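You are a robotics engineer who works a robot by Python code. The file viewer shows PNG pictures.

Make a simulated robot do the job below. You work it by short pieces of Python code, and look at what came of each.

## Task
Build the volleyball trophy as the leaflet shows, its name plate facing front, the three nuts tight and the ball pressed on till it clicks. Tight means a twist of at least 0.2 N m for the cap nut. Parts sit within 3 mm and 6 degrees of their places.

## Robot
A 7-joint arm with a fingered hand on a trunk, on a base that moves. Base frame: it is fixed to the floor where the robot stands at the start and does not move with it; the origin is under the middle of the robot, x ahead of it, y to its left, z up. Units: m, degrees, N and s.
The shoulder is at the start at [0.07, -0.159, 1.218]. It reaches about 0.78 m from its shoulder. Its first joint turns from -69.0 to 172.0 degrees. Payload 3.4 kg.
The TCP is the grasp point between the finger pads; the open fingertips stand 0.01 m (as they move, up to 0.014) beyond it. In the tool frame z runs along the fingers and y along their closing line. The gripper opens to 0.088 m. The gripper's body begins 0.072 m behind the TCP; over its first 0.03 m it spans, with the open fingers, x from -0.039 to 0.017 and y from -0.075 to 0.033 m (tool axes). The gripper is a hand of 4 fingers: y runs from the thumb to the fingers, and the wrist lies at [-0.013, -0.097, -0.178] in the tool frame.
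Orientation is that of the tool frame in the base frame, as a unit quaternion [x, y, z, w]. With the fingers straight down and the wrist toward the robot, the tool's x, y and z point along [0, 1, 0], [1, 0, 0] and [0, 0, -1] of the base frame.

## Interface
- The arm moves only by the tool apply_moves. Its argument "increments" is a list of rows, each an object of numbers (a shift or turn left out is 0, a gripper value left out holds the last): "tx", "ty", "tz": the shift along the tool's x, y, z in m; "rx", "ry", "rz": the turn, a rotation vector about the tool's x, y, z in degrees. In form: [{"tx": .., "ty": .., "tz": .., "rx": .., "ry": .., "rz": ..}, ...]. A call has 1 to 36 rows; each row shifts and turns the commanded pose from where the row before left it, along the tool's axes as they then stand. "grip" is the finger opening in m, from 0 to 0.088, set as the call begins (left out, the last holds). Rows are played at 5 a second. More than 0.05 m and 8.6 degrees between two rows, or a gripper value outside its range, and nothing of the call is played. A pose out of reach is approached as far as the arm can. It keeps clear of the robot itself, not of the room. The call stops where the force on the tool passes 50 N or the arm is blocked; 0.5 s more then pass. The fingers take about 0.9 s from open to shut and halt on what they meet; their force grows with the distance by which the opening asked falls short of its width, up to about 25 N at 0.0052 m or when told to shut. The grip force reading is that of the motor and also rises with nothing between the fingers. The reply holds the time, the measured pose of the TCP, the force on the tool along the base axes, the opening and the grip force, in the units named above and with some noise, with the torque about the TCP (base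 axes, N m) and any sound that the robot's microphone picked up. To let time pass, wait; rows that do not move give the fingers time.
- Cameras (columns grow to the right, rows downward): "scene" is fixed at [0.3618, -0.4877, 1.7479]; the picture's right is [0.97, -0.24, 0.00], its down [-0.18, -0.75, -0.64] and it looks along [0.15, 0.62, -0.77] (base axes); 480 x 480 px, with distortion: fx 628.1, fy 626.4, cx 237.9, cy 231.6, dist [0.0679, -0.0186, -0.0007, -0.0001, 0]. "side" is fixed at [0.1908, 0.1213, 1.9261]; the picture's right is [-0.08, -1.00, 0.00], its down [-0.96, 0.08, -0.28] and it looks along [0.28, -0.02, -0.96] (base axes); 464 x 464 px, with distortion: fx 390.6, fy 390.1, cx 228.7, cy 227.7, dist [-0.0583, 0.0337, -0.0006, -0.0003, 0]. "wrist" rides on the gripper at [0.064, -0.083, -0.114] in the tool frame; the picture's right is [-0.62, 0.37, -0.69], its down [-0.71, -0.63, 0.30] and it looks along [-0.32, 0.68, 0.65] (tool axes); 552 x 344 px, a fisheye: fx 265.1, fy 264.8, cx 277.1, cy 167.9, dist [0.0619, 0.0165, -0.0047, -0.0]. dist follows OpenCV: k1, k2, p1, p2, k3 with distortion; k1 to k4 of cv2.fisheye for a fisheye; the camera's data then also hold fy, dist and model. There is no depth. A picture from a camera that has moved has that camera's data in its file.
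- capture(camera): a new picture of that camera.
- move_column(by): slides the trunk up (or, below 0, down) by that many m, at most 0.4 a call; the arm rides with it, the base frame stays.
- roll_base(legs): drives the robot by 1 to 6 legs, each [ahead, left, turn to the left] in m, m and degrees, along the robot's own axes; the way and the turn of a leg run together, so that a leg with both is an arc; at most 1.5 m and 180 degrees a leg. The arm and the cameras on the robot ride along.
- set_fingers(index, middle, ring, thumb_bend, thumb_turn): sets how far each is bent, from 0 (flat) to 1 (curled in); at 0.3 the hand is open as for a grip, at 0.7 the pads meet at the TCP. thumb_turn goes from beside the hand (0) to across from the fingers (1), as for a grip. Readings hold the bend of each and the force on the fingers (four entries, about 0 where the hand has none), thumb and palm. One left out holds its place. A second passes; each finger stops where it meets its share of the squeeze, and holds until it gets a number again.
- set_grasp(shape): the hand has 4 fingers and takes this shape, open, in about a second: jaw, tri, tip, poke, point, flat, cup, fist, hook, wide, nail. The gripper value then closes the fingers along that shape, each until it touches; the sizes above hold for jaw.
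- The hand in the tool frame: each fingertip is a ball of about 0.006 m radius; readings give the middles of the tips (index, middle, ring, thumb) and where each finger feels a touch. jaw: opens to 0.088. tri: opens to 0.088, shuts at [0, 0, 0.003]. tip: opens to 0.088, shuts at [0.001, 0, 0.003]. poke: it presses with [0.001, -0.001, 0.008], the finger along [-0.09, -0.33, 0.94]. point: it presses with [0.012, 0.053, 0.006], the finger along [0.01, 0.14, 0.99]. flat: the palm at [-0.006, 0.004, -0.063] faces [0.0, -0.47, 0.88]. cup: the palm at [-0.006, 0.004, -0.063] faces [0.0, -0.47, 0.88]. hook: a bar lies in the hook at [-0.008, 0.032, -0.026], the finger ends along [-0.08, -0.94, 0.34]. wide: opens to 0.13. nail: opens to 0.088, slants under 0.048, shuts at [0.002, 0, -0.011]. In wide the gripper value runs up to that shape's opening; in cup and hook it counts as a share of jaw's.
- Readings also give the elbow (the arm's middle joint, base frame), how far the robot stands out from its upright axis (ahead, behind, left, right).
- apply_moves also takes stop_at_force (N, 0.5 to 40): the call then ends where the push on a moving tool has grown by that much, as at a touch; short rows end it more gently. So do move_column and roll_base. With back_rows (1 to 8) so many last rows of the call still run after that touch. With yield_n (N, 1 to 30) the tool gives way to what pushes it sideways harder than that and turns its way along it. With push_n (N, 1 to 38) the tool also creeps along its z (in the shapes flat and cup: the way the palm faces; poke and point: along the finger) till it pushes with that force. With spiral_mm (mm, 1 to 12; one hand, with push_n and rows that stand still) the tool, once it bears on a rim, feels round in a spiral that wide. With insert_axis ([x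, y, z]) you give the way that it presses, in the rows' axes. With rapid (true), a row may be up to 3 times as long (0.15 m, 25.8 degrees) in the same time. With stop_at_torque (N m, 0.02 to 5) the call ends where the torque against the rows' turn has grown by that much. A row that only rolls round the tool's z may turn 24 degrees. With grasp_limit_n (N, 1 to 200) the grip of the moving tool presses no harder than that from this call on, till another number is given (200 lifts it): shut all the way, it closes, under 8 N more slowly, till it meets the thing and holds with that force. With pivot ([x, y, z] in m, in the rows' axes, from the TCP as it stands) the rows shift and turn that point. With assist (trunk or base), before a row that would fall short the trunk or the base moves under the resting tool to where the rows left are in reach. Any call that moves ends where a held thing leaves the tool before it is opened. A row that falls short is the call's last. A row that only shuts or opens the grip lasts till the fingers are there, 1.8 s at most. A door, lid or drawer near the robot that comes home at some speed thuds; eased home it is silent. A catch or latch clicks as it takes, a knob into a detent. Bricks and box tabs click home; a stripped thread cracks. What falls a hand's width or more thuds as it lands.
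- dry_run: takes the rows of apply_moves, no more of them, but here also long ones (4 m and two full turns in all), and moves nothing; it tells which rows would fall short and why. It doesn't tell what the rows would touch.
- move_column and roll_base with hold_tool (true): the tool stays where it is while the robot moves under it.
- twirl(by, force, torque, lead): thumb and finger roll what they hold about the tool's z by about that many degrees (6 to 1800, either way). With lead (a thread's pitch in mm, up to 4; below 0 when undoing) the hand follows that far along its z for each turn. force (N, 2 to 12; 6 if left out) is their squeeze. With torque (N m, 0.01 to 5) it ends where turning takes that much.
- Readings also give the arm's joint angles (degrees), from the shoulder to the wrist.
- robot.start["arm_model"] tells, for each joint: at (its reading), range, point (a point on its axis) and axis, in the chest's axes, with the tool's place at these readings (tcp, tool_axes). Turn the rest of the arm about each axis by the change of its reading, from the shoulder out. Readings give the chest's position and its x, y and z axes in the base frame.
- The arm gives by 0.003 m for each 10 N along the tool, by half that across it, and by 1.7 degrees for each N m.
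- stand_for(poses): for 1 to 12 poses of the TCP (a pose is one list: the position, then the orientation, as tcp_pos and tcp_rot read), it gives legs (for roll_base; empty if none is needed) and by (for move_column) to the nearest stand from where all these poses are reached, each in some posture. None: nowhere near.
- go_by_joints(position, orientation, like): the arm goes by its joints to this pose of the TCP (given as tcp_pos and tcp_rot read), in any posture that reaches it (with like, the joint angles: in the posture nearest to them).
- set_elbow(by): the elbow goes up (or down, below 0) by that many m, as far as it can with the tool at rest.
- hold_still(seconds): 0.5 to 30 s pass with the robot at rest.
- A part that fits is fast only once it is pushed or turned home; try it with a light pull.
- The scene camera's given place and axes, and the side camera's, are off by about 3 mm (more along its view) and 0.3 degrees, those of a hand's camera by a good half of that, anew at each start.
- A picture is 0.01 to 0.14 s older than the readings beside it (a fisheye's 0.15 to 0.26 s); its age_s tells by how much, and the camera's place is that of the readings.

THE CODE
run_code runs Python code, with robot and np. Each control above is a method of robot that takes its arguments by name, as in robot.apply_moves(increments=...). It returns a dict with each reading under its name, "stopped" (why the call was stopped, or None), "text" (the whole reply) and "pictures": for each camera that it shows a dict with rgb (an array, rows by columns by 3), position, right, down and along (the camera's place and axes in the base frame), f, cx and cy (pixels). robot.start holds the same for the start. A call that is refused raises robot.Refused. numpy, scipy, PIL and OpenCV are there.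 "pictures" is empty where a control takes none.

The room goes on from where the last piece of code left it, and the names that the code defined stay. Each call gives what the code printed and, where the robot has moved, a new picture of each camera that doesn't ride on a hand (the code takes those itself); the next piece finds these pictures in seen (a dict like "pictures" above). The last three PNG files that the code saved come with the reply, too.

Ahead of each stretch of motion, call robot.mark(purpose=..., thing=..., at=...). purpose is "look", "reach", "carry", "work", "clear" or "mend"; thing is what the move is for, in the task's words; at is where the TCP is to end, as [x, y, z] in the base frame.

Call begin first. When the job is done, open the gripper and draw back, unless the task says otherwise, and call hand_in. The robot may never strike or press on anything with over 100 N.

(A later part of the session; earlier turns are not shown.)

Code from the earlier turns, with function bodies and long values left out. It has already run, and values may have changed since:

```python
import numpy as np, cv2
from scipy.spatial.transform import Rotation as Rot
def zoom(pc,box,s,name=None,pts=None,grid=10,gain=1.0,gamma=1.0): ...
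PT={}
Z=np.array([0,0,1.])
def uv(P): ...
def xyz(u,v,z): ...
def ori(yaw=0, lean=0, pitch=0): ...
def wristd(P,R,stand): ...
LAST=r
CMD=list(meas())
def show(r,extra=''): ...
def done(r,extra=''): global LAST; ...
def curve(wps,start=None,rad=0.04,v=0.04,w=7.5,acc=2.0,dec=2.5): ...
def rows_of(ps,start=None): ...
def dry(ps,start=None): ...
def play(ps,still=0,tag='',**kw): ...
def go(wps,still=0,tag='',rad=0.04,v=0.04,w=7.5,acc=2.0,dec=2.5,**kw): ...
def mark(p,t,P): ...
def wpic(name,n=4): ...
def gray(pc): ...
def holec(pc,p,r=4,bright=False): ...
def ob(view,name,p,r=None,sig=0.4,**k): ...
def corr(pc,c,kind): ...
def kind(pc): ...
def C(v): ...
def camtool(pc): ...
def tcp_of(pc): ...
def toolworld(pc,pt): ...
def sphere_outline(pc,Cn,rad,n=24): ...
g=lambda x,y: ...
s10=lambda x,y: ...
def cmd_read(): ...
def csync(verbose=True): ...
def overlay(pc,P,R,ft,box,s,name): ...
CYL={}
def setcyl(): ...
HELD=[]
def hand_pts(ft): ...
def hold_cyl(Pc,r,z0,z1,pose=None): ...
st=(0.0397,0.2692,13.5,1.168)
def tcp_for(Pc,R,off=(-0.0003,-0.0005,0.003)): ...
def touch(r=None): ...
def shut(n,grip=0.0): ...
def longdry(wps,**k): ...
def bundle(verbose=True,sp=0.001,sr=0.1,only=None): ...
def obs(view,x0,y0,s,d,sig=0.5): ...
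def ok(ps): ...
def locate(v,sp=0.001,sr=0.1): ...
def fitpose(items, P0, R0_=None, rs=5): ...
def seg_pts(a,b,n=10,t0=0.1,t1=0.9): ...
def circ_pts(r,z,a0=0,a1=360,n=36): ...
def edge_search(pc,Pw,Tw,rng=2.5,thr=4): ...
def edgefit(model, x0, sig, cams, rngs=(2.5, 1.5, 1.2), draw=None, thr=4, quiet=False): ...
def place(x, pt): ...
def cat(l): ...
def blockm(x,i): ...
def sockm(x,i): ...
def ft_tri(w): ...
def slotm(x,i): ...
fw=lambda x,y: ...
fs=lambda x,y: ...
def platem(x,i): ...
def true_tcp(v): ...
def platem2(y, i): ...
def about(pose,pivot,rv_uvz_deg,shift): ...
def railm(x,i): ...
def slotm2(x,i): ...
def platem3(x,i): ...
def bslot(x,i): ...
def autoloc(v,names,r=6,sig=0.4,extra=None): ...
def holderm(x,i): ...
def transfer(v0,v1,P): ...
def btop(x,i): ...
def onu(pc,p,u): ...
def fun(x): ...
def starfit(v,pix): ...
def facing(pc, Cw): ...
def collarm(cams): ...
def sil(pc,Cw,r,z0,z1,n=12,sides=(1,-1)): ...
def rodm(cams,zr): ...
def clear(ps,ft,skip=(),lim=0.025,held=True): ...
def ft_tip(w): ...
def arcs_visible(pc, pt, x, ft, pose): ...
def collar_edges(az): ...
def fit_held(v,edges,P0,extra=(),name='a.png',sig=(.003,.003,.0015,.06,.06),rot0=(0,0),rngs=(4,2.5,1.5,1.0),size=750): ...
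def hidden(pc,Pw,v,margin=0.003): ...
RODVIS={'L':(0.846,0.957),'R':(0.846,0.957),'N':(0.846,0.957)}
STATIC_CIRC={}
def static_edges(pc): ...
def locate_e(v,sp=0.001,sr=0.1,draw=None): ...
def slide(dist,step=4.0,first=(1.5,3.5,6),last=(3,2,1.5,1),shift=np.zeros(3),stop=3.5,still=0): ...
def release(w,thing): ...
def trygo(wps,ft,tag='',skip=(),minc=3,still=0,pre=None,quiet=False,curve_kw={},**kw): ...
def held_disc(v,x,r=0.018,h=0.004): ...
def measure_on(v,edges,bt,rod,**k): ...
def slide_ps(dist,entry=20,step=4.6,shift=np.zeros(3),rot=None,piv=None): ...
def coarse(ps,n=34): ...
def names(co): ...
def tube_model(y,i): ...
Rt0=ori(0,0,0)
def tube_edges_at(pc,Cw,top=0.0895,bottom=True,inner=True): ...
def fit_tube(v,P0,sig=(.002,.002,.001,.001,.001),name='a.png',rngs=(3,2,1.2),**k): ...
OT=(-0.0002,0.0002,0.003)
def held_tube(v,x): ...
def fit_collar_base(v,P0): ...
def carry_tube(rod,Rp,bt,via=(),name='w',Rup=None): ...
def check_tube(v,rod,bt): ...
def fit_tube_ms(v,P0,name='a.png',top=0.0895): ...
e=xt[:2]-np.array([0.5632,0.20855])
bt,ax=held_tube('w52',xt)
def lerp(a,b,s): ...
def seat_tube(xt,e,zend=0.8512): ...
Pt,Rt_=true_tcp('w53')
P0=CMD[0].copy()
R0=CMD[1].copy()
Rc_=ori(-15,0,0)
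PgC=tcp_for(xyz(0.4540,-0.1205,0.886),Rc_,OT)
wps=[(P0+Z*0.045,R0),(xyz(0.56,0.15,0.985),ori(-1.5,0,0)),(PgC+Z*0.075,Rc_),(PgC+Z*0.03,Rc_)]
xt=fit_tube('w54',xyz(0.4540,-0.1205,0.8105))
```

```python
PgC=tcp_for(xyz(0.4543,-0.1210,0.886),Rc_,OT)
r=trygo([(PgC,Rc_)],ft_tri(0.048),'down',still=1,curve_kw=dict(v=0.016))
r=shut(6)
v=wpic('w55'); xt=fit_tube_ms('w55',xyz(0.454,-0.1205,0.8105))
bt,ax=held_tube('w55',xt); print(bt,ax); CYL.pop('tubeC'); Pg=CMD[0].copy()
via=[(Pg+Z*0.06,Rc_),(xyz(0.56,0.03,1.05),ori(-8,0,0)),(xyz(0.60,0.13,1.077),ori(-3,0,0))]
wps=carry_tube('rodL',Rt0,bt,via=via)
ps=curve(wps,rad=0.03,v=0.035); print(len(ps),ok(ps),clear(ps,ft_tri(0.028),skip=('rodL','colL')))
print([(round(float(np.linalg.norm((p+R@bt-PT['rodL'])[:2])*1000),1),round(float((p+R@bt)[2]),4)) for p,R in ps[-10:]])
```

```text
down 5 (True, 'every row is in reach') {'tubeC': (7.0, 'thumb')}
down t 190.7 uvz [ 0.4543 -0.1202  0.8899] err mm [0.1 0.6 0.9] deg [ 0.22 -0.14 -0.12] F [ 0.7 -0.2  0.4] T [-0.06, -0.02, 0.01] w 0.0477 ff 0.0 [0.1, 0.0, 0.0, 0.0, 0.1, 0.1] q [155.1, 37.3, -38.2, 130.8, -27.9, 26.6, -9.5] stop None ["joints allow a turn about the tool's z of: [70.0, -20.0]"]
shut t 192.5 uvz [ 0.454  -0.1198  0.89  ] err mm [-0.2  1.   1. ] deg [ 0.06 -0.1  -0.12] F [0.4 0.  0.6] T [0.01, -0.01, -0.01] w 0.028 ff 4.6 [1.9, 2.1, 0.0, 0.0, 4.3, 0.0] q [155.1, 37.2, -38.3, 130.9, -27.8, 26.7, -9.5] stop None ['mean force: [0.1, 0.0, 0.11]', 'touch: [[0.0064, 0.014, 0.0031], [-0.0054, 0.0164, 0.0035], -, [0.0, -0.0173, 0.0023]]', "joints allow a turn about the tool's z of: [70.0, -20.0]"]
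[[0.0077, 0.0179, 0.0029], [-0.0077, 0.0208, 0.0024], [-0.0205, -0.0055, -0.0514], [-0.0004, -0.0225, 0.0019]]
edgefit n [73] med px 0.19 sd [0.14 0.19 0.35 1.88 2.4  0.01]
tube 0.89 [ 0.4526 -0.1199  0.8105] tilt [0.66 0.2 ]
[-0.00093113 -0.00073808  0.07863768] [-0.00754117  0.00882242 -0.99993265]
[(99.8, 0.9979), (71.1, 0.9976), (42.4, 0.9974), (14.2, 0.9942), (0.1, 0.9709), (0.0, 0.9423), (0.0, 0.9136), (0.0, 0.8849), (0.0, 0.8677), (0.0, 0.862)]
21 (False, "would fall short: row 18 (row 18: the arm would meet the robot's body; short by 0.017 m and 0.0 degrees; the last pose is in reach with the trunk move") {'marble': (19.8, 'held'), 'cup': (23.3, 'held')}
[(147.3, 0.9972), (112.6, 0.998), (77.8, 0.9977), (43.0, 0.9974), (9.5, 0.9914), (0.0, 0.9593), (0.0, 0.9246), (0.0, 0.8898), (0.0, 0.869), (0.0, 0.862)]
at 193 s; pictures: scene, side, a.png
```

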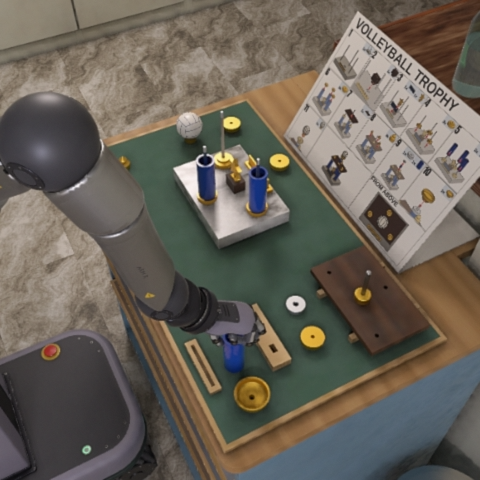

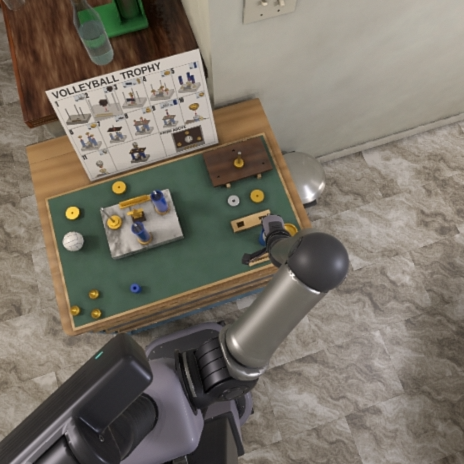

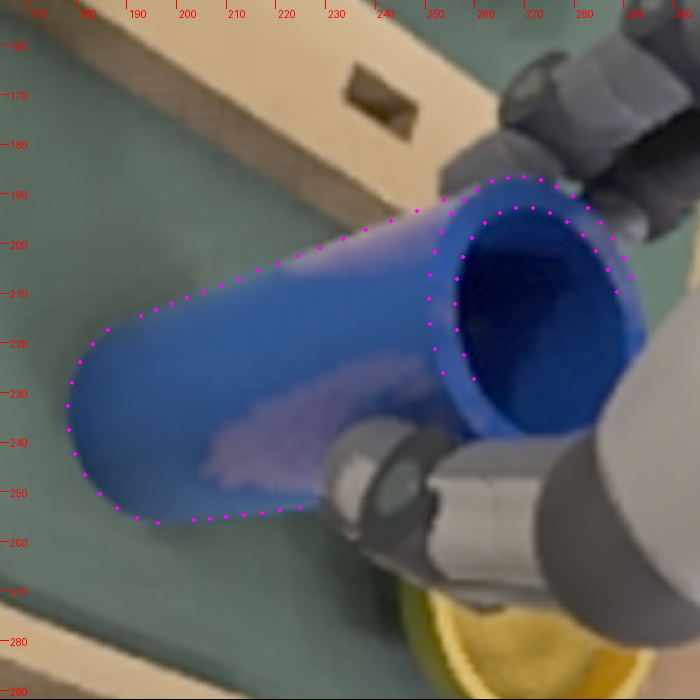

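```python
for yaw in (0,15,30,45,-15,-30):
  for k_,via in enumerate(([(Pg+Z*0.06,Rc_),(xyz(0.56,0.03,1.05),ori(-15+(yaw+15)*0.45,0,0)),(xyz(0.60,0.13,1.077),ori(-15+(yaw+15)*0.7,0,0))],
              [(Pg+Z*0.05,Rc_),(xyz(0.60,-0.02,1.0),ori(-15+(yaw+15)*0.45,0,0)),(xyz(0.63,0.09,1.077),ori(-15+(yaw+15)*0.7,0,0))])):
    Rp=ori(yaw,0,0); Pr=np.r_[PT['rodL'][:2],0.8620]-Rp@bt; top=0.997-0.8620+Pr[2]
    wps=via+[(np.r_[Pr[:2],top],Rp),(Pr,Rp)]
    ps=curve(wps,rad=0.03,v=0.03); print(yaw,k_,len(ps),ok(ps+[(Pr-Z*0.01,Rp)]),clear(ps,ft_tri(0.028),skip=('rodL','colL','marble','cup')))
```

```text
0 0 25 (False, "would fall short: row 22 (row 22: the arm would meet the robot's body; short by 0.027 m and 0.0 degrees; the last pose is in reach with the trunk move") {}
0 1 25 (False, "would fall short: row 22 (row 22: the arm would meet the robot's body; short by 0.029 m and 0.0 degrees; the last pose is in reach with the trunk move") {'rodR': (23.1, 'held')}
15 0 25 (False, "would fall short: row 23 (row 23: the arm would meet the robot's body; short by 0.016 m and 0.0 degrees; another posture of the arm reaches the last p") {}
15 1 25 (False, "would fall short: row 23 (row 23: the arm would meet the robot's body; short by 0.019 m and 0.0 degrees; another posture of the arm reaches the last p") {'rodR': (23.1, 'held')}
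30 0 25 (True, 'every row is in reach') {}
30 1 25 (True, 'every row is in reach') {'rodR': (23.1, 'held')}
45 0 25 (True, 'every row is in reach') {}
45 1 25 (True, 'every row is in reach') {'rodR': (23.1, 'held')}
-15 0 25 (True, 'every row is in reach') {}
-15 1 25 (True, 'every row is in reach') {'rodR': (23.1, 'held')}
-30 0 25 (True, 'every row is in reach') {}
-30 1 25 (True, 'every row is in reach') {'rodR': (23.1, 'held')}
at 193 s; pictures: scene, side
```

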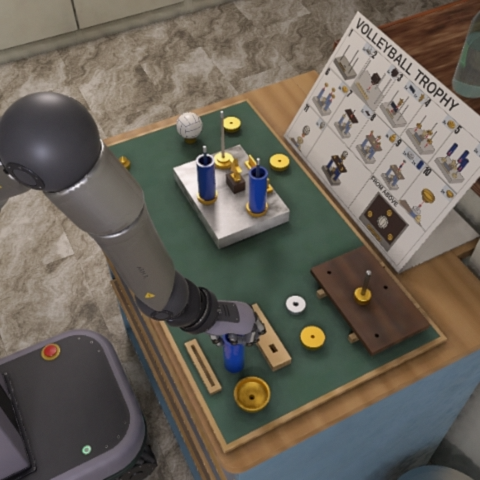

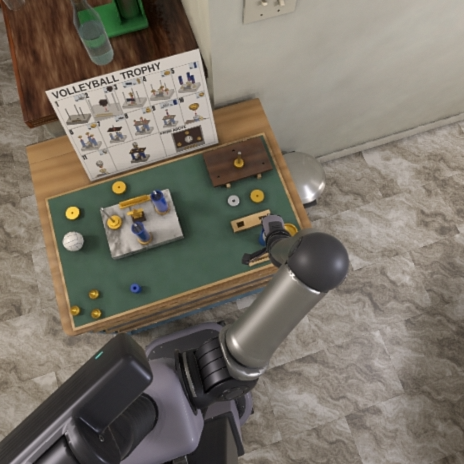

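```python
Rp=ori(35,0,0)
via=[(Pg+Z*0.06,Rc_),(xyz(0.56,0.03,1.05),ori(7,0,0)),(xyz(0.60,0.13,1.077),ori(20,0,0))]
wps=carry_tube('rodL',Rp,bt,via=via)
ps=curve(wps,rad=0.03,v=0.03); RA=ori(35,0,0); PA=tcp_for(xyz(0.7115,0.3988,0.8205),RA,OT)
ps2=curve([(ps[-1][0]+Z*0.05,Rp),(PA+Z*0.12,RA),(PA,RA)],start=ps[-1]); print(ok(coarse(ps+ps2,35)),wristd(PA,RA,st))
r=trygo(wps,ft_tri(0.028),'carry tube',skip=('rodL','colL'),still=2,curve_kw=dict(rad=0.03,v=0.03))
RODVIS.clear()
for k_ in 'RN': STATIC_CIRC.pop(k_,None)
wpic('w56'); locate_e('w56',draw='b.png'); Pt,Rt_=true_tcp('w56')
xt=fit_tube_ms('w56',Pt+Rt_@bt); xc=fit_collar_base('w56',PT['rodL']); e=xt[:2]-xc[:2]; print(e)
```

```text
[(99.8, 0.9979), (71.2, 0.9976), (42.5, 0.9974), (14.2, 0.9942), (0.1, 0.9709), (0.0, 0.9423), (0.0, 0.9136), (0.0, 0.8849), (0.0, 0.8677), (0.0, 0.862)]
(False, "would fall short: row 29 (row 29: the arm would meet the robot's body; short by 0.033 m and 0.0 degrees; another posture of the arm reaches the last p") 0.5509975028301073
carry tube 25 (True, 'every row is in reach') {'marble': (19.8, 'held'), 'cup': (23.2, 'held')}
carry tube t 198.5 uvz [0.6333 0.2822 0.9402] err mm [-0.2  0.6 -0.4] deg [ 0.06  0.09 -0.19] F [-0.1  0.3  0.1] T [0.01, -0.02, 0.01] w 0.0248 ff 5.6 [3.0, 3.1, 0.1, 0.0, 5.5, 0.1] q [132.6, -1.8, 21.0, 99.8, -128.5, -0.4, 105.1] stop None ['mean force: [0.1, -0.07, -0.45]', 'touch: [[0.0063, 0.0132, 0.0041], [-0.0071, 0.0159, 0.0028], -, [-0.0011, -0.0177, 0.0032]]', "joints allow a turn about the tool's z of: [20.0, -110.0]"]
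locate_e w56 33 med 0.1 [0.1 0.6 0.4] [ 0.04 -0.01 -0.06] tcp-cmd [-0.3  0.4 -1.1]
edgefit n [62] med px 0.11 sd [0.26 0.1  0.47 1.66 3.08 0.01]
tube 0.77 [0.6333 0.2784 0.8609] tilt [-1.28  0.32]
edgefit n [49] med px 0.12 sd [0.07 0.07 0.01 0.01 0.01 0.01]
collar [0.6334 0.2799]
[-0.00017163 -0.00150049]
at 199 s; pictures: scene, side, b.png, a.png
```

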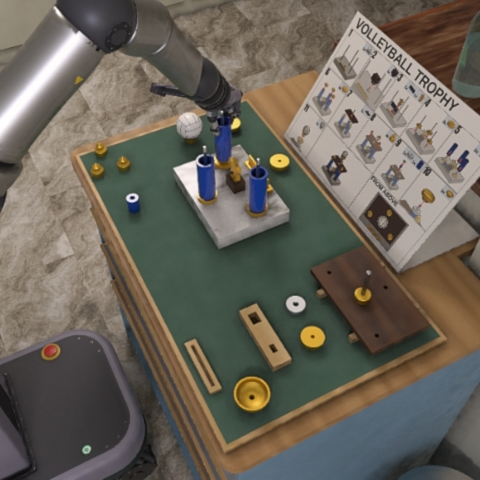

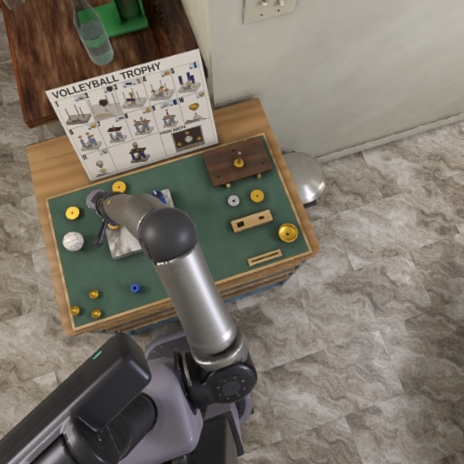

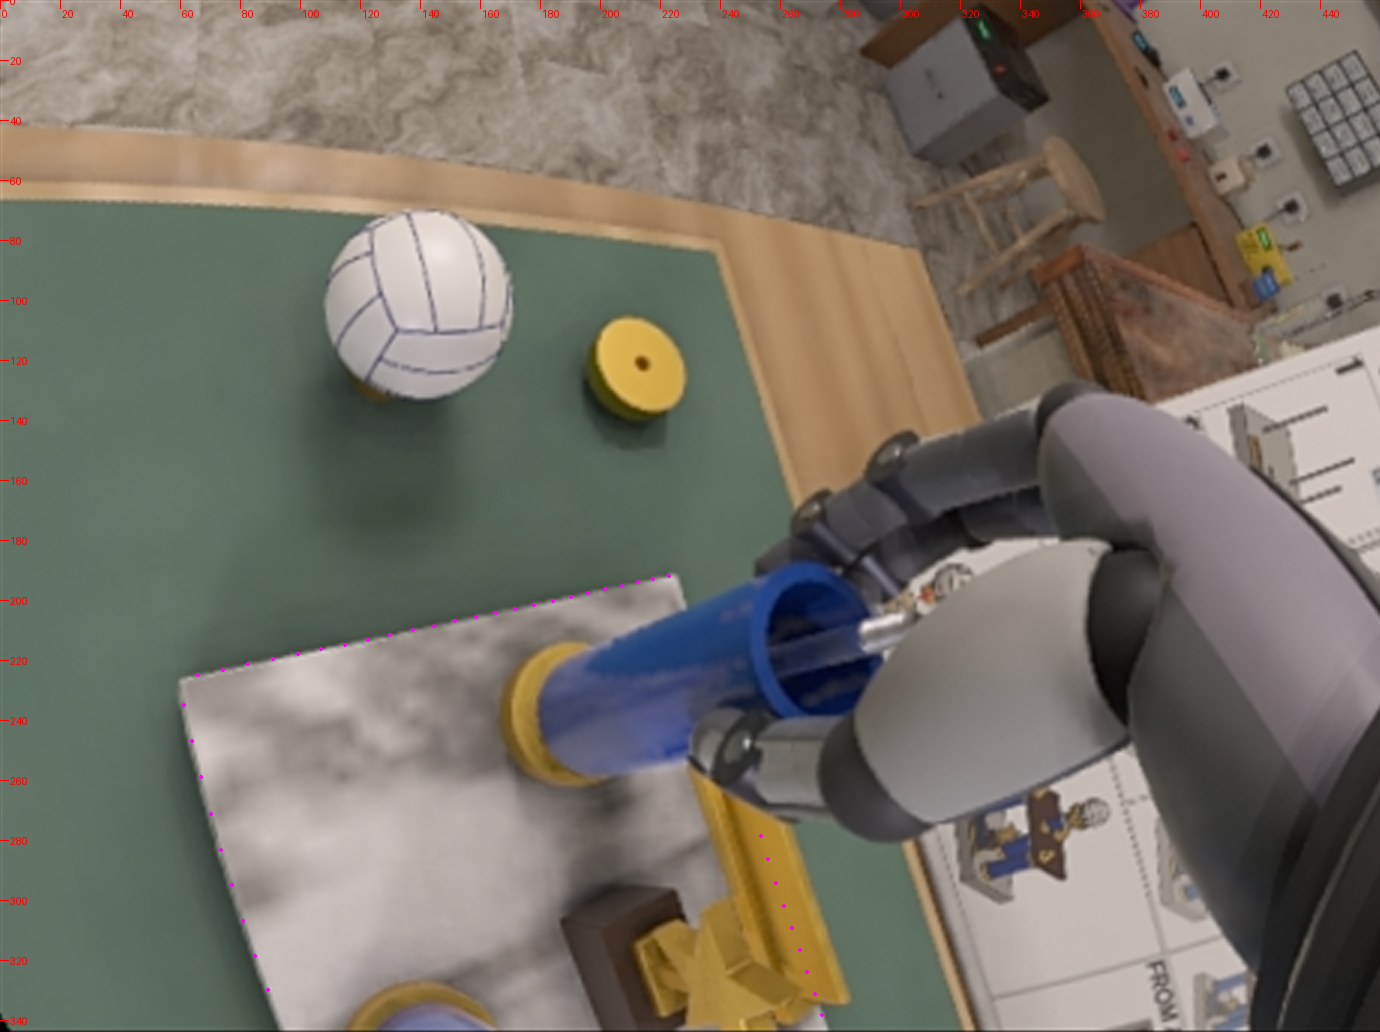

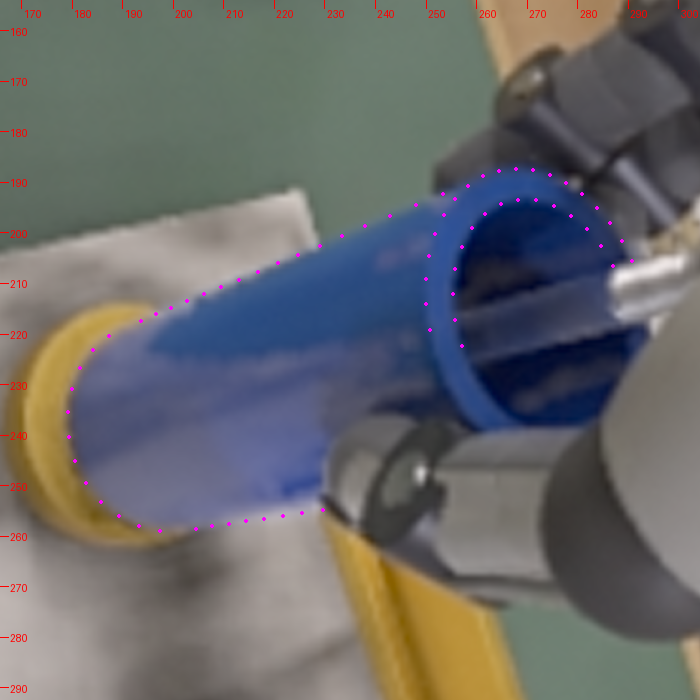

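```python
bt,ax=held_tube('w56',xt)
print(ok([(CMD[0]-Z*0.011,CMD[1])]))
r=seat_tube(xt,e)
v=wpic('w57'); locate_e('w57'); Pt,Rt_=true_tcp('w57'); xt2=fit_tube_ms('w57',Pt+Rt_@bt)
```

```text
(True, 'every row is in reach')
seat tube t 200.7 uvz [0.6333 0.2806 0.9312] err mm [ 0.1 -0.7  0.6] deg [-0.21 -0.14 -0.23] F [ 0.   0.  -0.4] T [0.04, -0.01, 0.0] w 0.0248 ff 5.5 [3.0, 3.2, 0.0, 0.0, 5.7, 0.0] q [129.5, 2.5, 24.0, 100.2, -130.5, -4.1, 102.9] stop None ['touch: [[0.0062, 0.0135, 0.0035], [-0.0065, 0.0161, 0.0038], -, [-0.0011, -0.0169, 0.004]]', "joints allow a turn about the tool's z of: [100.0, -110.0]"]
locate_e w57 33 med 0.06 [-0.3  0.8 -0.6] [-0.02 -0.02 -0.  ] tcp-cmd [-0.6 -0.5 -0. ]
edgefit n [67] med px 0.12 sd [0.26 0.1  0.51 1.62 3.04 0.01]
tube 0.76 [0.6333 0.2792 0.8518] tilt [ 0.11 -0.13]
at 201 s; pictures: scene, side, a.png
```

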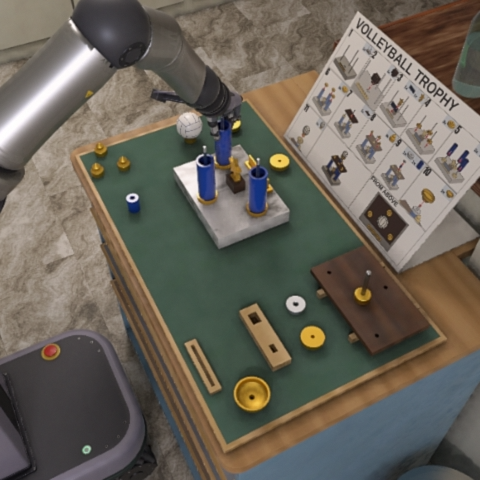

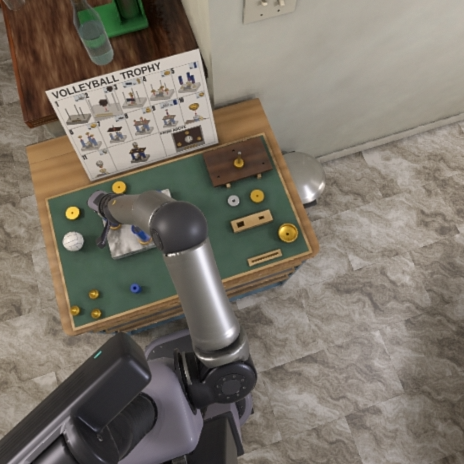

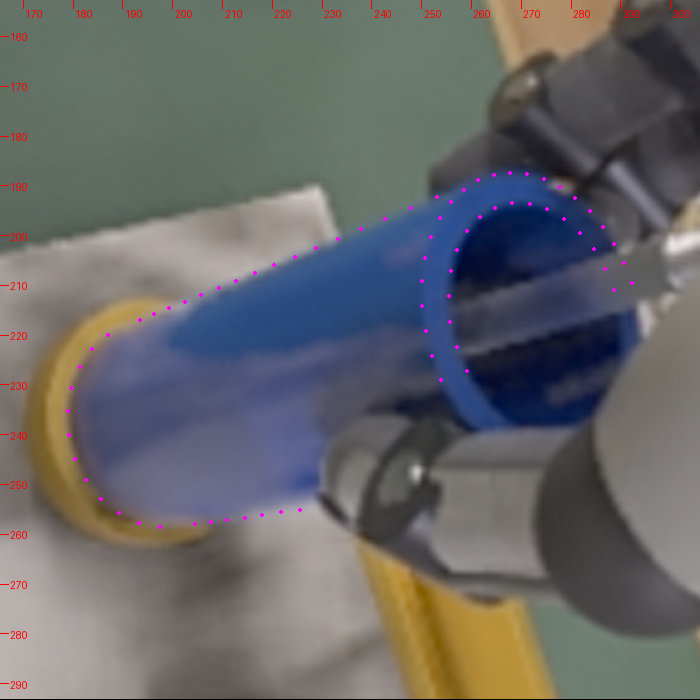

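```python
r=release(0.054,'blue tube'); HELD.clear()
CYL['tubeL']=(PT['rodL'],0.017,0.85,0.942)
P0=CMD[0].copy(); R0=CMD[1].copy()
for yaw in (35,20,50,65,0,-20):
  for pit in (0,):
    RA=ori(yaw,0,pit); PA=tcp_for(xyz(0.7115,0.3988,0.8208),RA,OT)
    wps=[(P0+Z*0.05,R0),(xyz(0.655,0.33,0.98),ori(35+(yaw-35)*0.3,0,0)),(PA+Z*0.08,RA),(PA,RA)]
    ps=curve(wps,rad=0.03)
    Pr=tcp_for(xyz(0.6334,0.2804,0.947),RA,OT)
    ps2=curve([(PA+Z*0.09,RA),(xyz(0.66,0.32,1.005),RA),(Pr+Z*0.055,RA),(Pr,RA)],start=ps[-1],rad=0.03)
    print(yaw,len(ps),round(wristd(PA,RA,st),3),ok(ps),clear(ps,ft_tri(0.054),skip=('capA',)),ok(coarse(ps+ps2,35)))
```

```text
open t 202.2 uvz [0.6332 0.2804 0.931 ] err mm [-0.  -0.9  0.4] deg [-0.21 -0.14 -0.23] F [-0.5  0.3 -0.9] T [-0.01, 0.0, -0.03] w 0.0559 ff 0.0 [0.1, 0.1, 0.0, 0.0, 0.1, 0.0] q [129.5, 2.6, 24.0, 100.2, -130.6, -4.1, 102.8] stop None ['mean force: [-0.06, 0.11, 0.23]', "joints allow a turn about the tool's z of: [100.0, -110.0]"]
35 10 0.551 (True, 'every row is in reach') {'rodL': (9.0, 'thumb'), 'tubeL': (9.8, 'thumb')} (True, 'every row is in reach')
20 10 0.548 (True, 'every row is in reach') {'tubeL': (9.8, 'thumb'), 'rodL': (10.5, 'thumb')} (True, 'every row is in reach')
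50 10 0.561 (True, 'every row is in reach') {'rodL': (6.9, 'wrist'), 'tubeL': (9.8, 'thumb')} (True, 'every row is in reach')
65 10 0.577 (False, 'would fall short: row 10 (row 10: joint 2 at its end (1 is at the shoulder); short by 0.007 m and 0.0 degrees; the last pose is in reach with the trun') {'rodL': (5.8, 'thumb'), 'tubeL': (9.8, 'thumb')} (False, 'would fall short: row 10 (row 10: joint 2 at its end (1 is at the shoulder); short by 0.007 m and 0.0 degrees; another posture of the arm reaches the ')
0 10 0.556 (True, 'every row is in reach') {'tubeL': (9.8, 'thumb'), 'rodL': (13.7, 'thumb'), 'ball': (23.2, 'thumb')} (True, 'every row is in reach')
-20 13 0.576 (False, "would fall short: row 12, 13 (row 12: the arm would meet the robot's body; short by 0.022 m and 0.0 degrees; the last pose is in reach with the trunk ") {'tubeL': (9.8, 'thumb'), 'rodL': (12.1, 'thumb')} (False, "would fall short: row 12, 13 (row 12: the arm would meet the robot's body; short by 0.022 m and 0.0 degrees; another posture of the arm reaches the la")
at 202 s; pictures: scene, side
```

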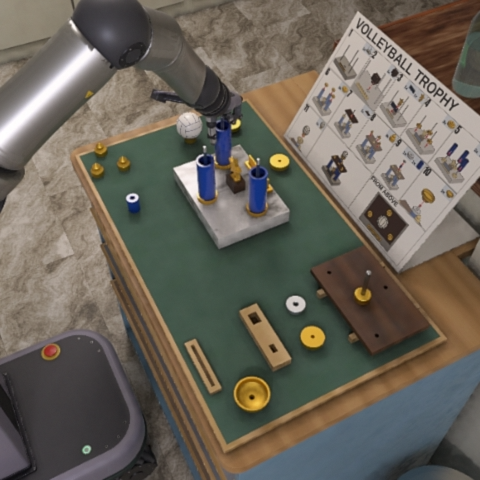

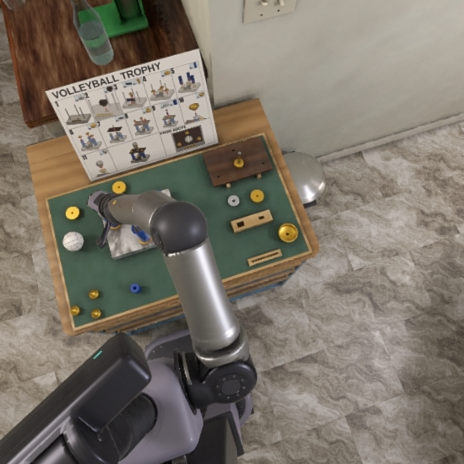

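```python
RA=ori(20,0,0); PA=tcp_for(xyz(0.7115,0.3988,0.8208),RA,OT)
mark('reach','gold cap',PA)
wps=[(P0+Z*0.06,R0),(xyz(0.655,0.335,0.99),ori(30,0,0)),(PA+Z*0.085,RA),(PA+Z*0.028,RA)]
r=trygo(wps,ft_tri(0.054),'to capA',still=2,curve_kw=dict(rad=0.03))
print(LAST['elbow'] if 'elbow' in LAST else '')
def cap_edges(az): # origin: bottom centre of the boss, flange up
    return cat([circ_pts(0.020,0.0154,0,360,60),circ_pts(0.020,0.0061,az-70,az+70,20),circ_pts(0.0033,0.0154,0,360,16)])
v=wpic('w58'); zoom(C('w58'),(0,0,460,344),3,'b.png',pts=[PT['capA']],grid=20)
x=fit_held('w58',cap_edges,xyz(0.7115,0.3988,0.810),sig=(.002,.002,.001,.003,.003),size=600)
print(uv(true_tcp('w58')[0]-CMD[0])*1000)
```

```text
to capA 10 (True, 'every row is in reach') {'tubeL': (9.8, 'thumb'), 'rodL': (13.9, 'f2'), 'capA': (20.4, 'f0')}
to capA t 205.7 uvz [0.7114 0.3979 0.8533] err mm [ 0.1 -1.   1.5] deg [0.08 0.09 0.04] F [0.1 0.2 1. ] T [0.0, -0.01, -0.05] w 0.0555 ff 0.1 [0.1, 0.1, 0.1, 0.0, 0.1, 0.1] q [92.4, -10.8, 47.2, 50.1, -92.4, -32.2, 56.5] stop None ['mean force: [-0.1, -0.02, -0.05]', "joints allow a turn about the tool's z of: [40.0, -20.0]"]
[0.3901, 0.2667, 1.164]
edgefit n [78] med px 0.1 sd [0.3  0.08 0.38 3.16 4.04 0.01]
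held [0.7125 0.4003 0.8101] tilt [-0.1  0.1] in tool [0.0001 0.0006 0.0423]
[0.85605867 1.08072799 0.6186465 ]
at 206 s; pictures: scene, side, b.png, a.png
```

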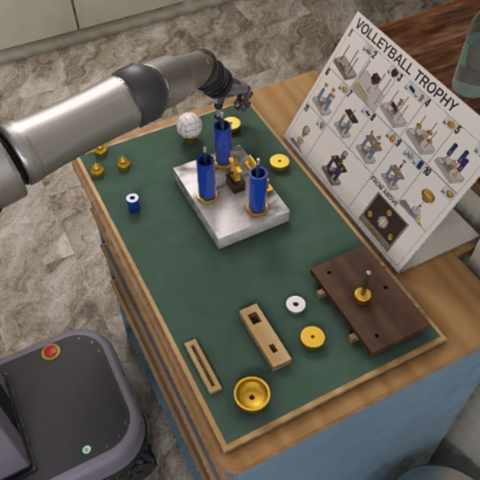

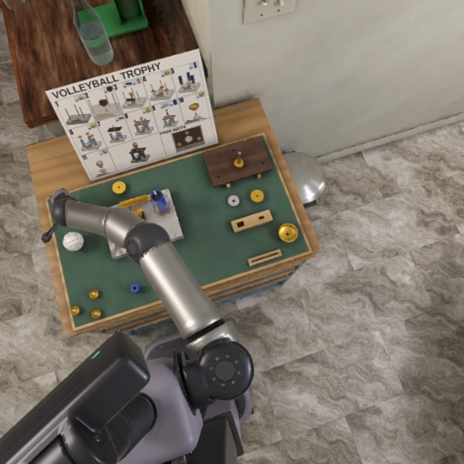

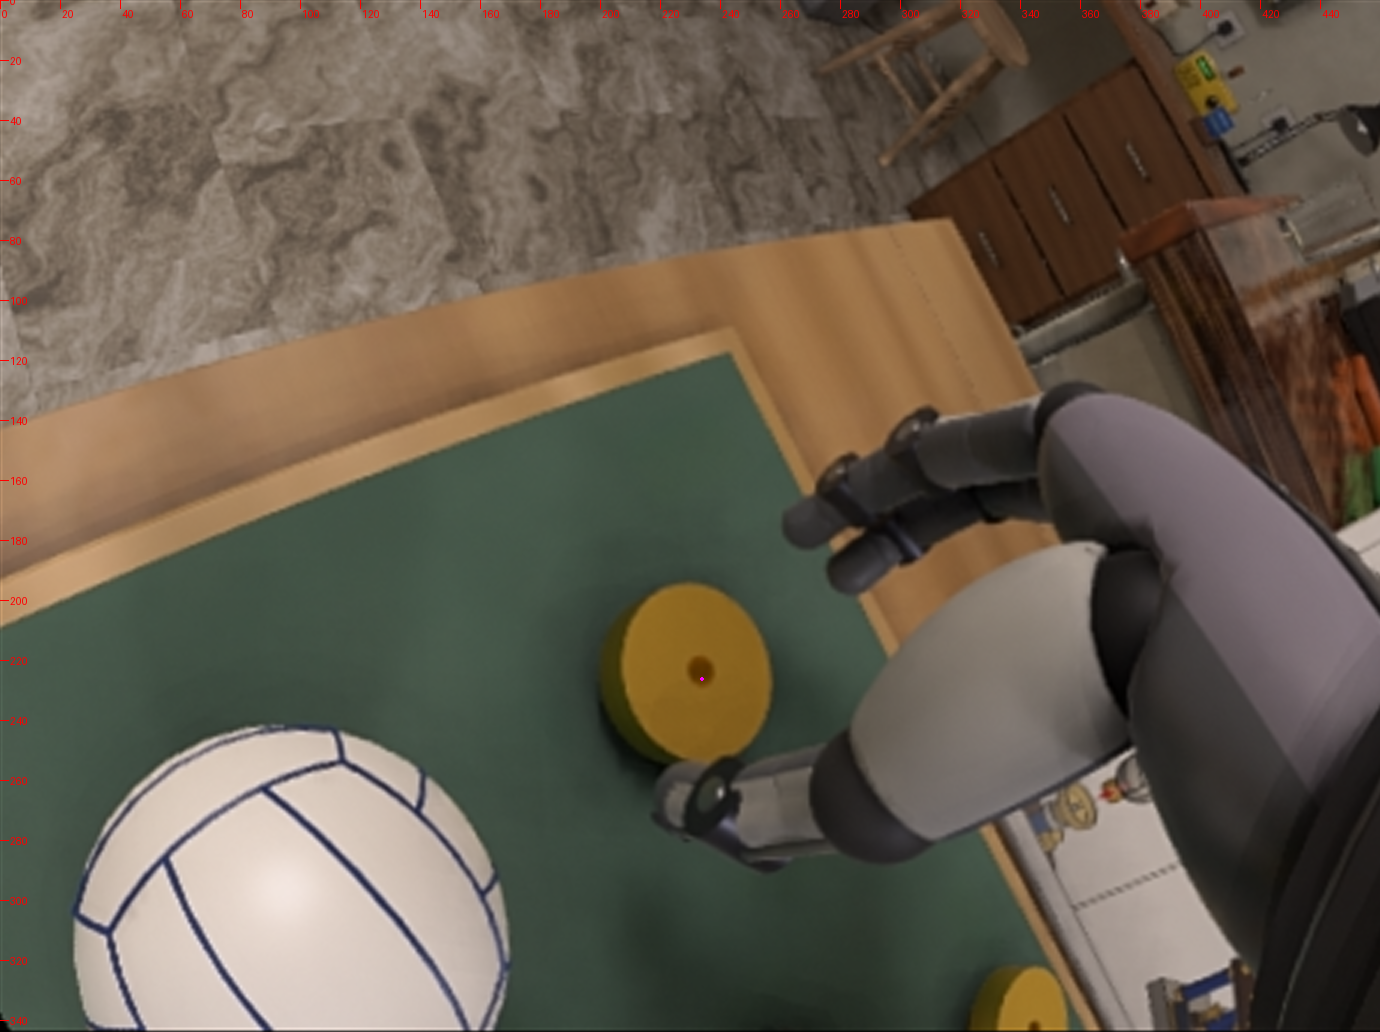

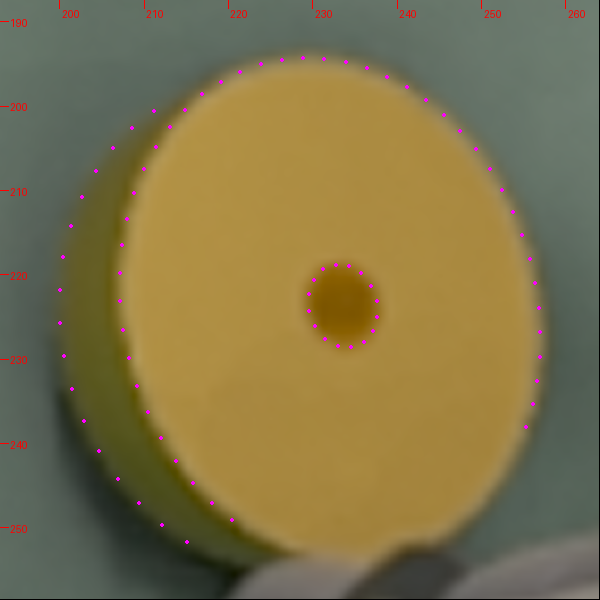

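```python
r=trygo([(PA-Z*0.0003,RA)],ft_tri(0.054),'down',still=1,skip=('capA',),curve_kw=dict(v=0.014))
r=shut(6); print(LAST['elbow'])
v=wpic('w59'); x=fit_held('w59',cap_edges,xyz(0.7115,0.3988,0.810),sig=(.002,.002,.0015,.03,.03),size=600)
bt=held_disc('w59',x,h=0.01); CYL.pop('capA')
```

```text
down 5 (True, 'every row is in reach') {}
down t 207.0 uvz [0.7108 0.3985 0.8237] err mm [-0.5 -0.4  0.2] deg [0.   0.   0.19] F [ 0.7 -0.1  0.1] T [0.04, 0.02, 0.0] w 0.0555 ff 0.1 [0.1, 0.1, 0.1, 0.1, 0.0, 0.0] q [87.7, -12.6, 45.5, 45.0, -92.5, -30.2, 55.5] stop None ["joints allow a turn about the tool's z of: [30.0, -10.0]"]
shut t 208.6 uvz [0.7108 0.3986 0.8238] err mm [-0.5 -0.3  0.3] deg [0.07 0.25 0.19] F [ 0.2 -0.1  0.1] T [-0.02, -0.02, 0.01] w 0.0325 ff 4.0 [1.7, 2.9, 0.1, 0.1, 4.5, 0.0] q [87.7, -12.6, 45.4, 45.0, -92.6, -30.2, 55.6] stop None ['mean force: [0.32, 0.05, 0.42]', 'touch: [[0.0052, 0.0158, 0.0032], [-0.0075, 0.0148, 0.0034], -, [-0.0006, -0.0214, 0.0025]]', "joints allow a turn about the tool's z of: [30.0, -10.0]"]
[[0.0071, 0.0201, 0.0025], [-0.0067, 0.0183, 0.0028], [-0.0214, -0.0068, -0.0481], [-0.0005, -0.0259, 0.0029]]
[0.3859, 0.2752, 1.1408]
edgefit n [55] med px 0.19 sd [5.90e-01 2.30e-01 5.80e-01 1.19e+01 9.96e+00 1.00e-02]
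held [0.7085 0.3983 0.8109] tilt [0.4 0.1] in tool [-0.0002 -0.0038  0.0128]
at 209 s; pictures: scene, side, a.png
```

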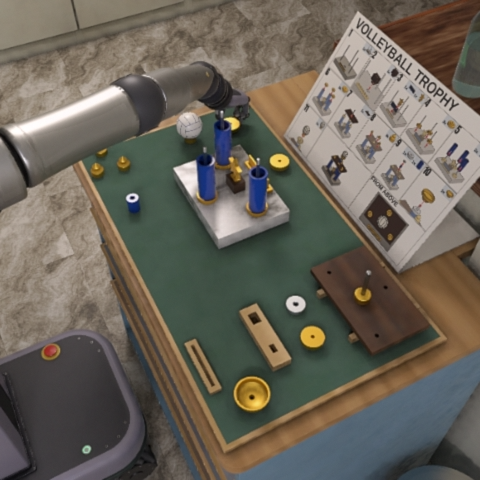

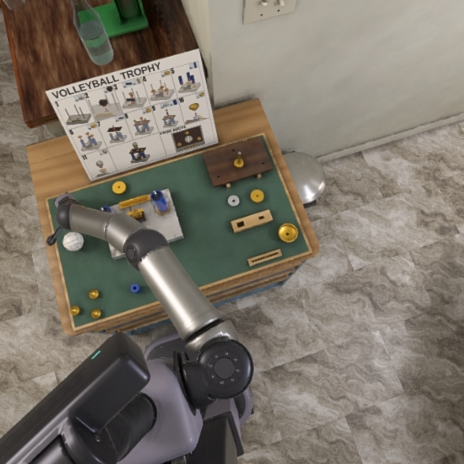

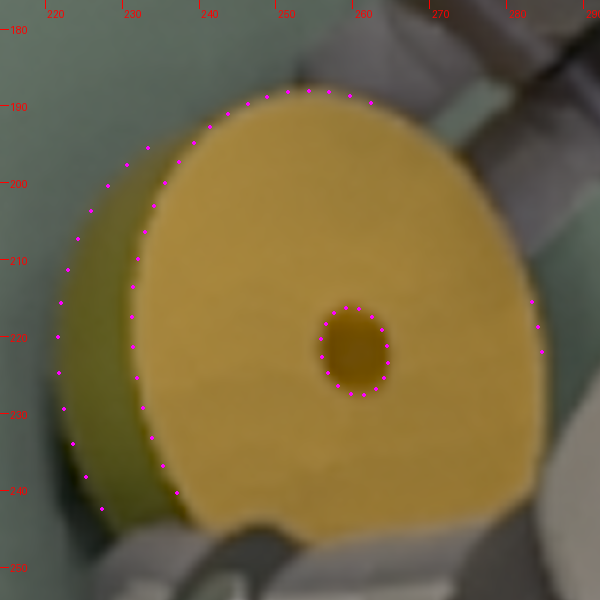

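```python
RODVIS.update({k_:(0.946,0.961) for k_ in 'LRN'})
Pg=CMD[0].copy(); Pr=xyz(0.6334,0.2804,0.981)-RA@bt
mark('carry','gold cap',Pr-Z*0.045)
wps=[(Pg+Z*0.10,RA),(xyz(0.672,0.335,1.008),RA),(Pr+Z*0.016,RA),(Pr,RA)]
r=trygo(wps,ft_tri(0.033),'carry capA',still=2,curve_kw=dict(rad=0.03))
x,e=measure_on('w60',cap_edges,bt,'rodL',size=600)
```

```text
carry capA 10 (True, 'every row is in reach') {'rodL': (16.2, 'thumb')}
carry capA t 211.1 uvz [0.6364 0.2823 0.9936] err mm [-0.5  0.4 -0.2] deg [0.16 0.01 0.19] F [-0.5  0.5  0.1] T [-0.03, 0.0, 0.0] w 0.032 ff 4.3 [1.7, 3.1, 0.1, 0.0, 4.7, 0.1] q [126.1, 18.2, 46.6, 101.8, -98.8, -35.8, 70.1] stop None ['mean force: [0.41, -0.07, -0.23]', 'touch: [[0.0057, 0.0166, 0.004], [-0.0069, 0.0143, 0.0047], -, [-0.0002, -0.021, 0.003]]', "joints allow a turn about the tool's z of: [130.0, -120.0]"]
locate_e w60 47 med 0.1 [ 0.8 -0.3  0.2] [ 0.01  0.02 -0.  ] tcp-cmd [-0.2 -0.  -0.7]
edgefit n [58] med px 0.13 sd [0.56 0.16 0.56 9.18 7.27 0.01]
held [0.6331 0.2818 0.9813] tilt [4.7 2.3] in tool [ 0.0012 -0.0034  0.0119]
offset mm [-0.32  1.42]
at 211 s; pictures: scene, side, b.png, a.png
```

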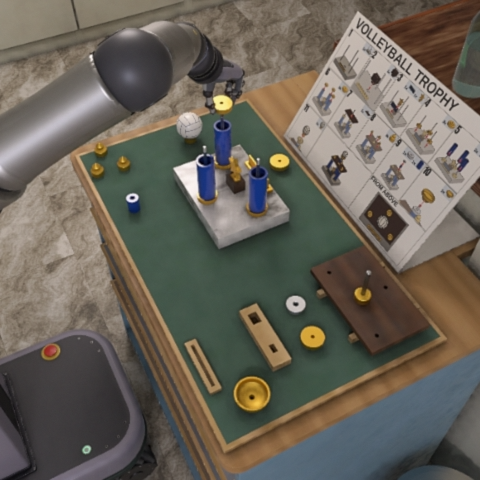

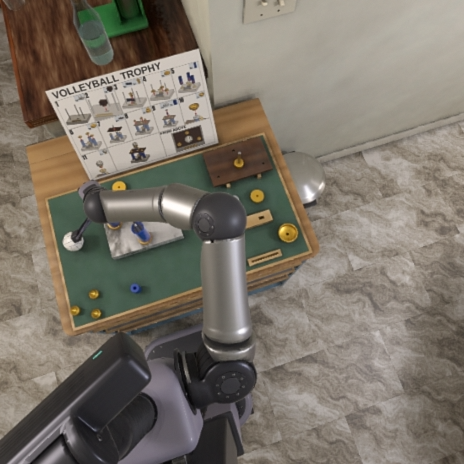

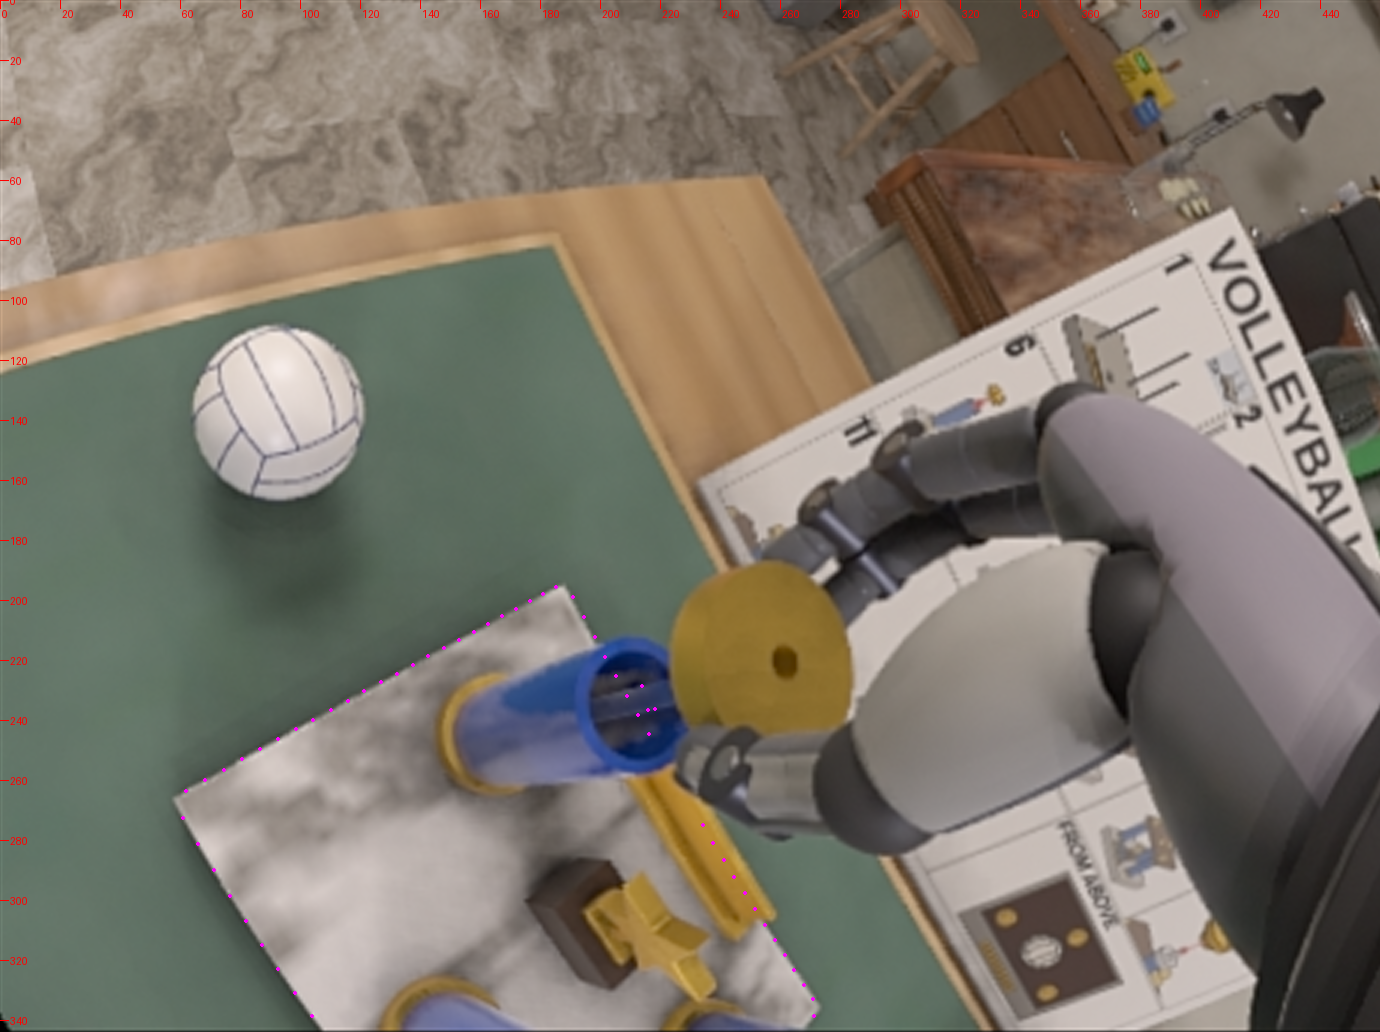

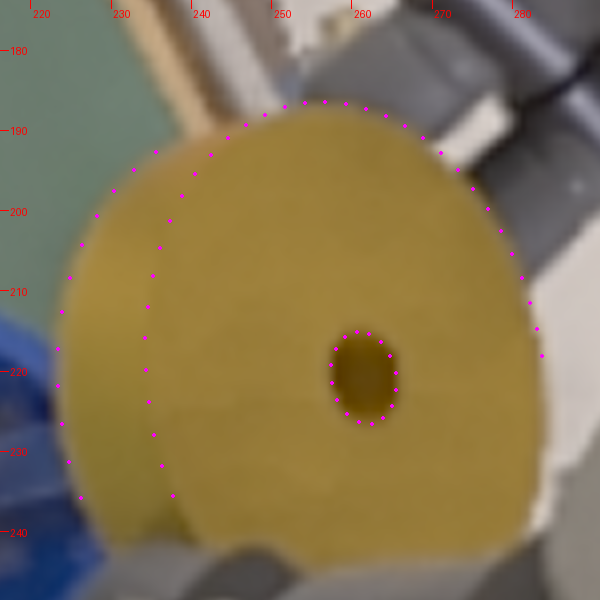

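```python
bt=held_disc('w60',x,h=0.01)
def level(x,e,dz=0.0,n=3,still=2):
    t=about(CMD,xyz(*x[:3]),[-np.degrees(x[3]),-np.degrees(x[4]),0],xyz(-e[0],-e[1],dz)); a=(CMD[0].copy(),CMD[1].copy())
    ps=[lerp(a,t,s) for s in np.linspace(0,1,n+1)[1:]]; g=ok(ps); print(g)
    if not g[0]: raise RuntimeError('not played')
    return play(ps,still=still,tag='level')
r=level(x,e,dz=-0.002)
x,e=measure_on('w61',cap_edges,bt,'rodL',size=600)
```

```text
(True, 'every row is in reach')
level t 212.2 uvz [0.637  0.2814 0.9916] err mm [ 0.2 -0.1 -0.3] deg [-0.08 -0.13 -0.17] F [-0.8 -0.2 -1.2] T [0.02, -0.02, -0.01] w 0.0308 ff 3.8 [1.7, 3.1, 0.0, 0.0, 4.9, 0.1] q [127.3, 14.8, 45.5, 102.2, -102.0, -38.8, 73.4] stop None ['mean force: [-0.28, -0.72, -0.22]', 'touch: [[0.006, 0.0158, 0.0037], [-0.0067, 0.0147, 0.0037], -, [-0.0001, -0.0211, 0.0039]]', "joints allow a turn about the tool's z of: [130.0, -130.0]"]
locate_e w61 52 med 0.2 [-0.3  0.1  0.1] [-0.02 -0.29  0.02] tcp-cmd [-0.2 -0.8 -2.3]
edgefit n [62] med px 0.2 sd [0.62 0.21 0.57 9.39 7.37 0.01]
held [0.6332 0.2793 0.9775] tilt [-2.4  0.2] in tool [ 0.0008 -0.0037  0.012 ]
offset mm [-0.18 -1.13]
at 212 s; pictures: scene, side, b.png, a.png
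```

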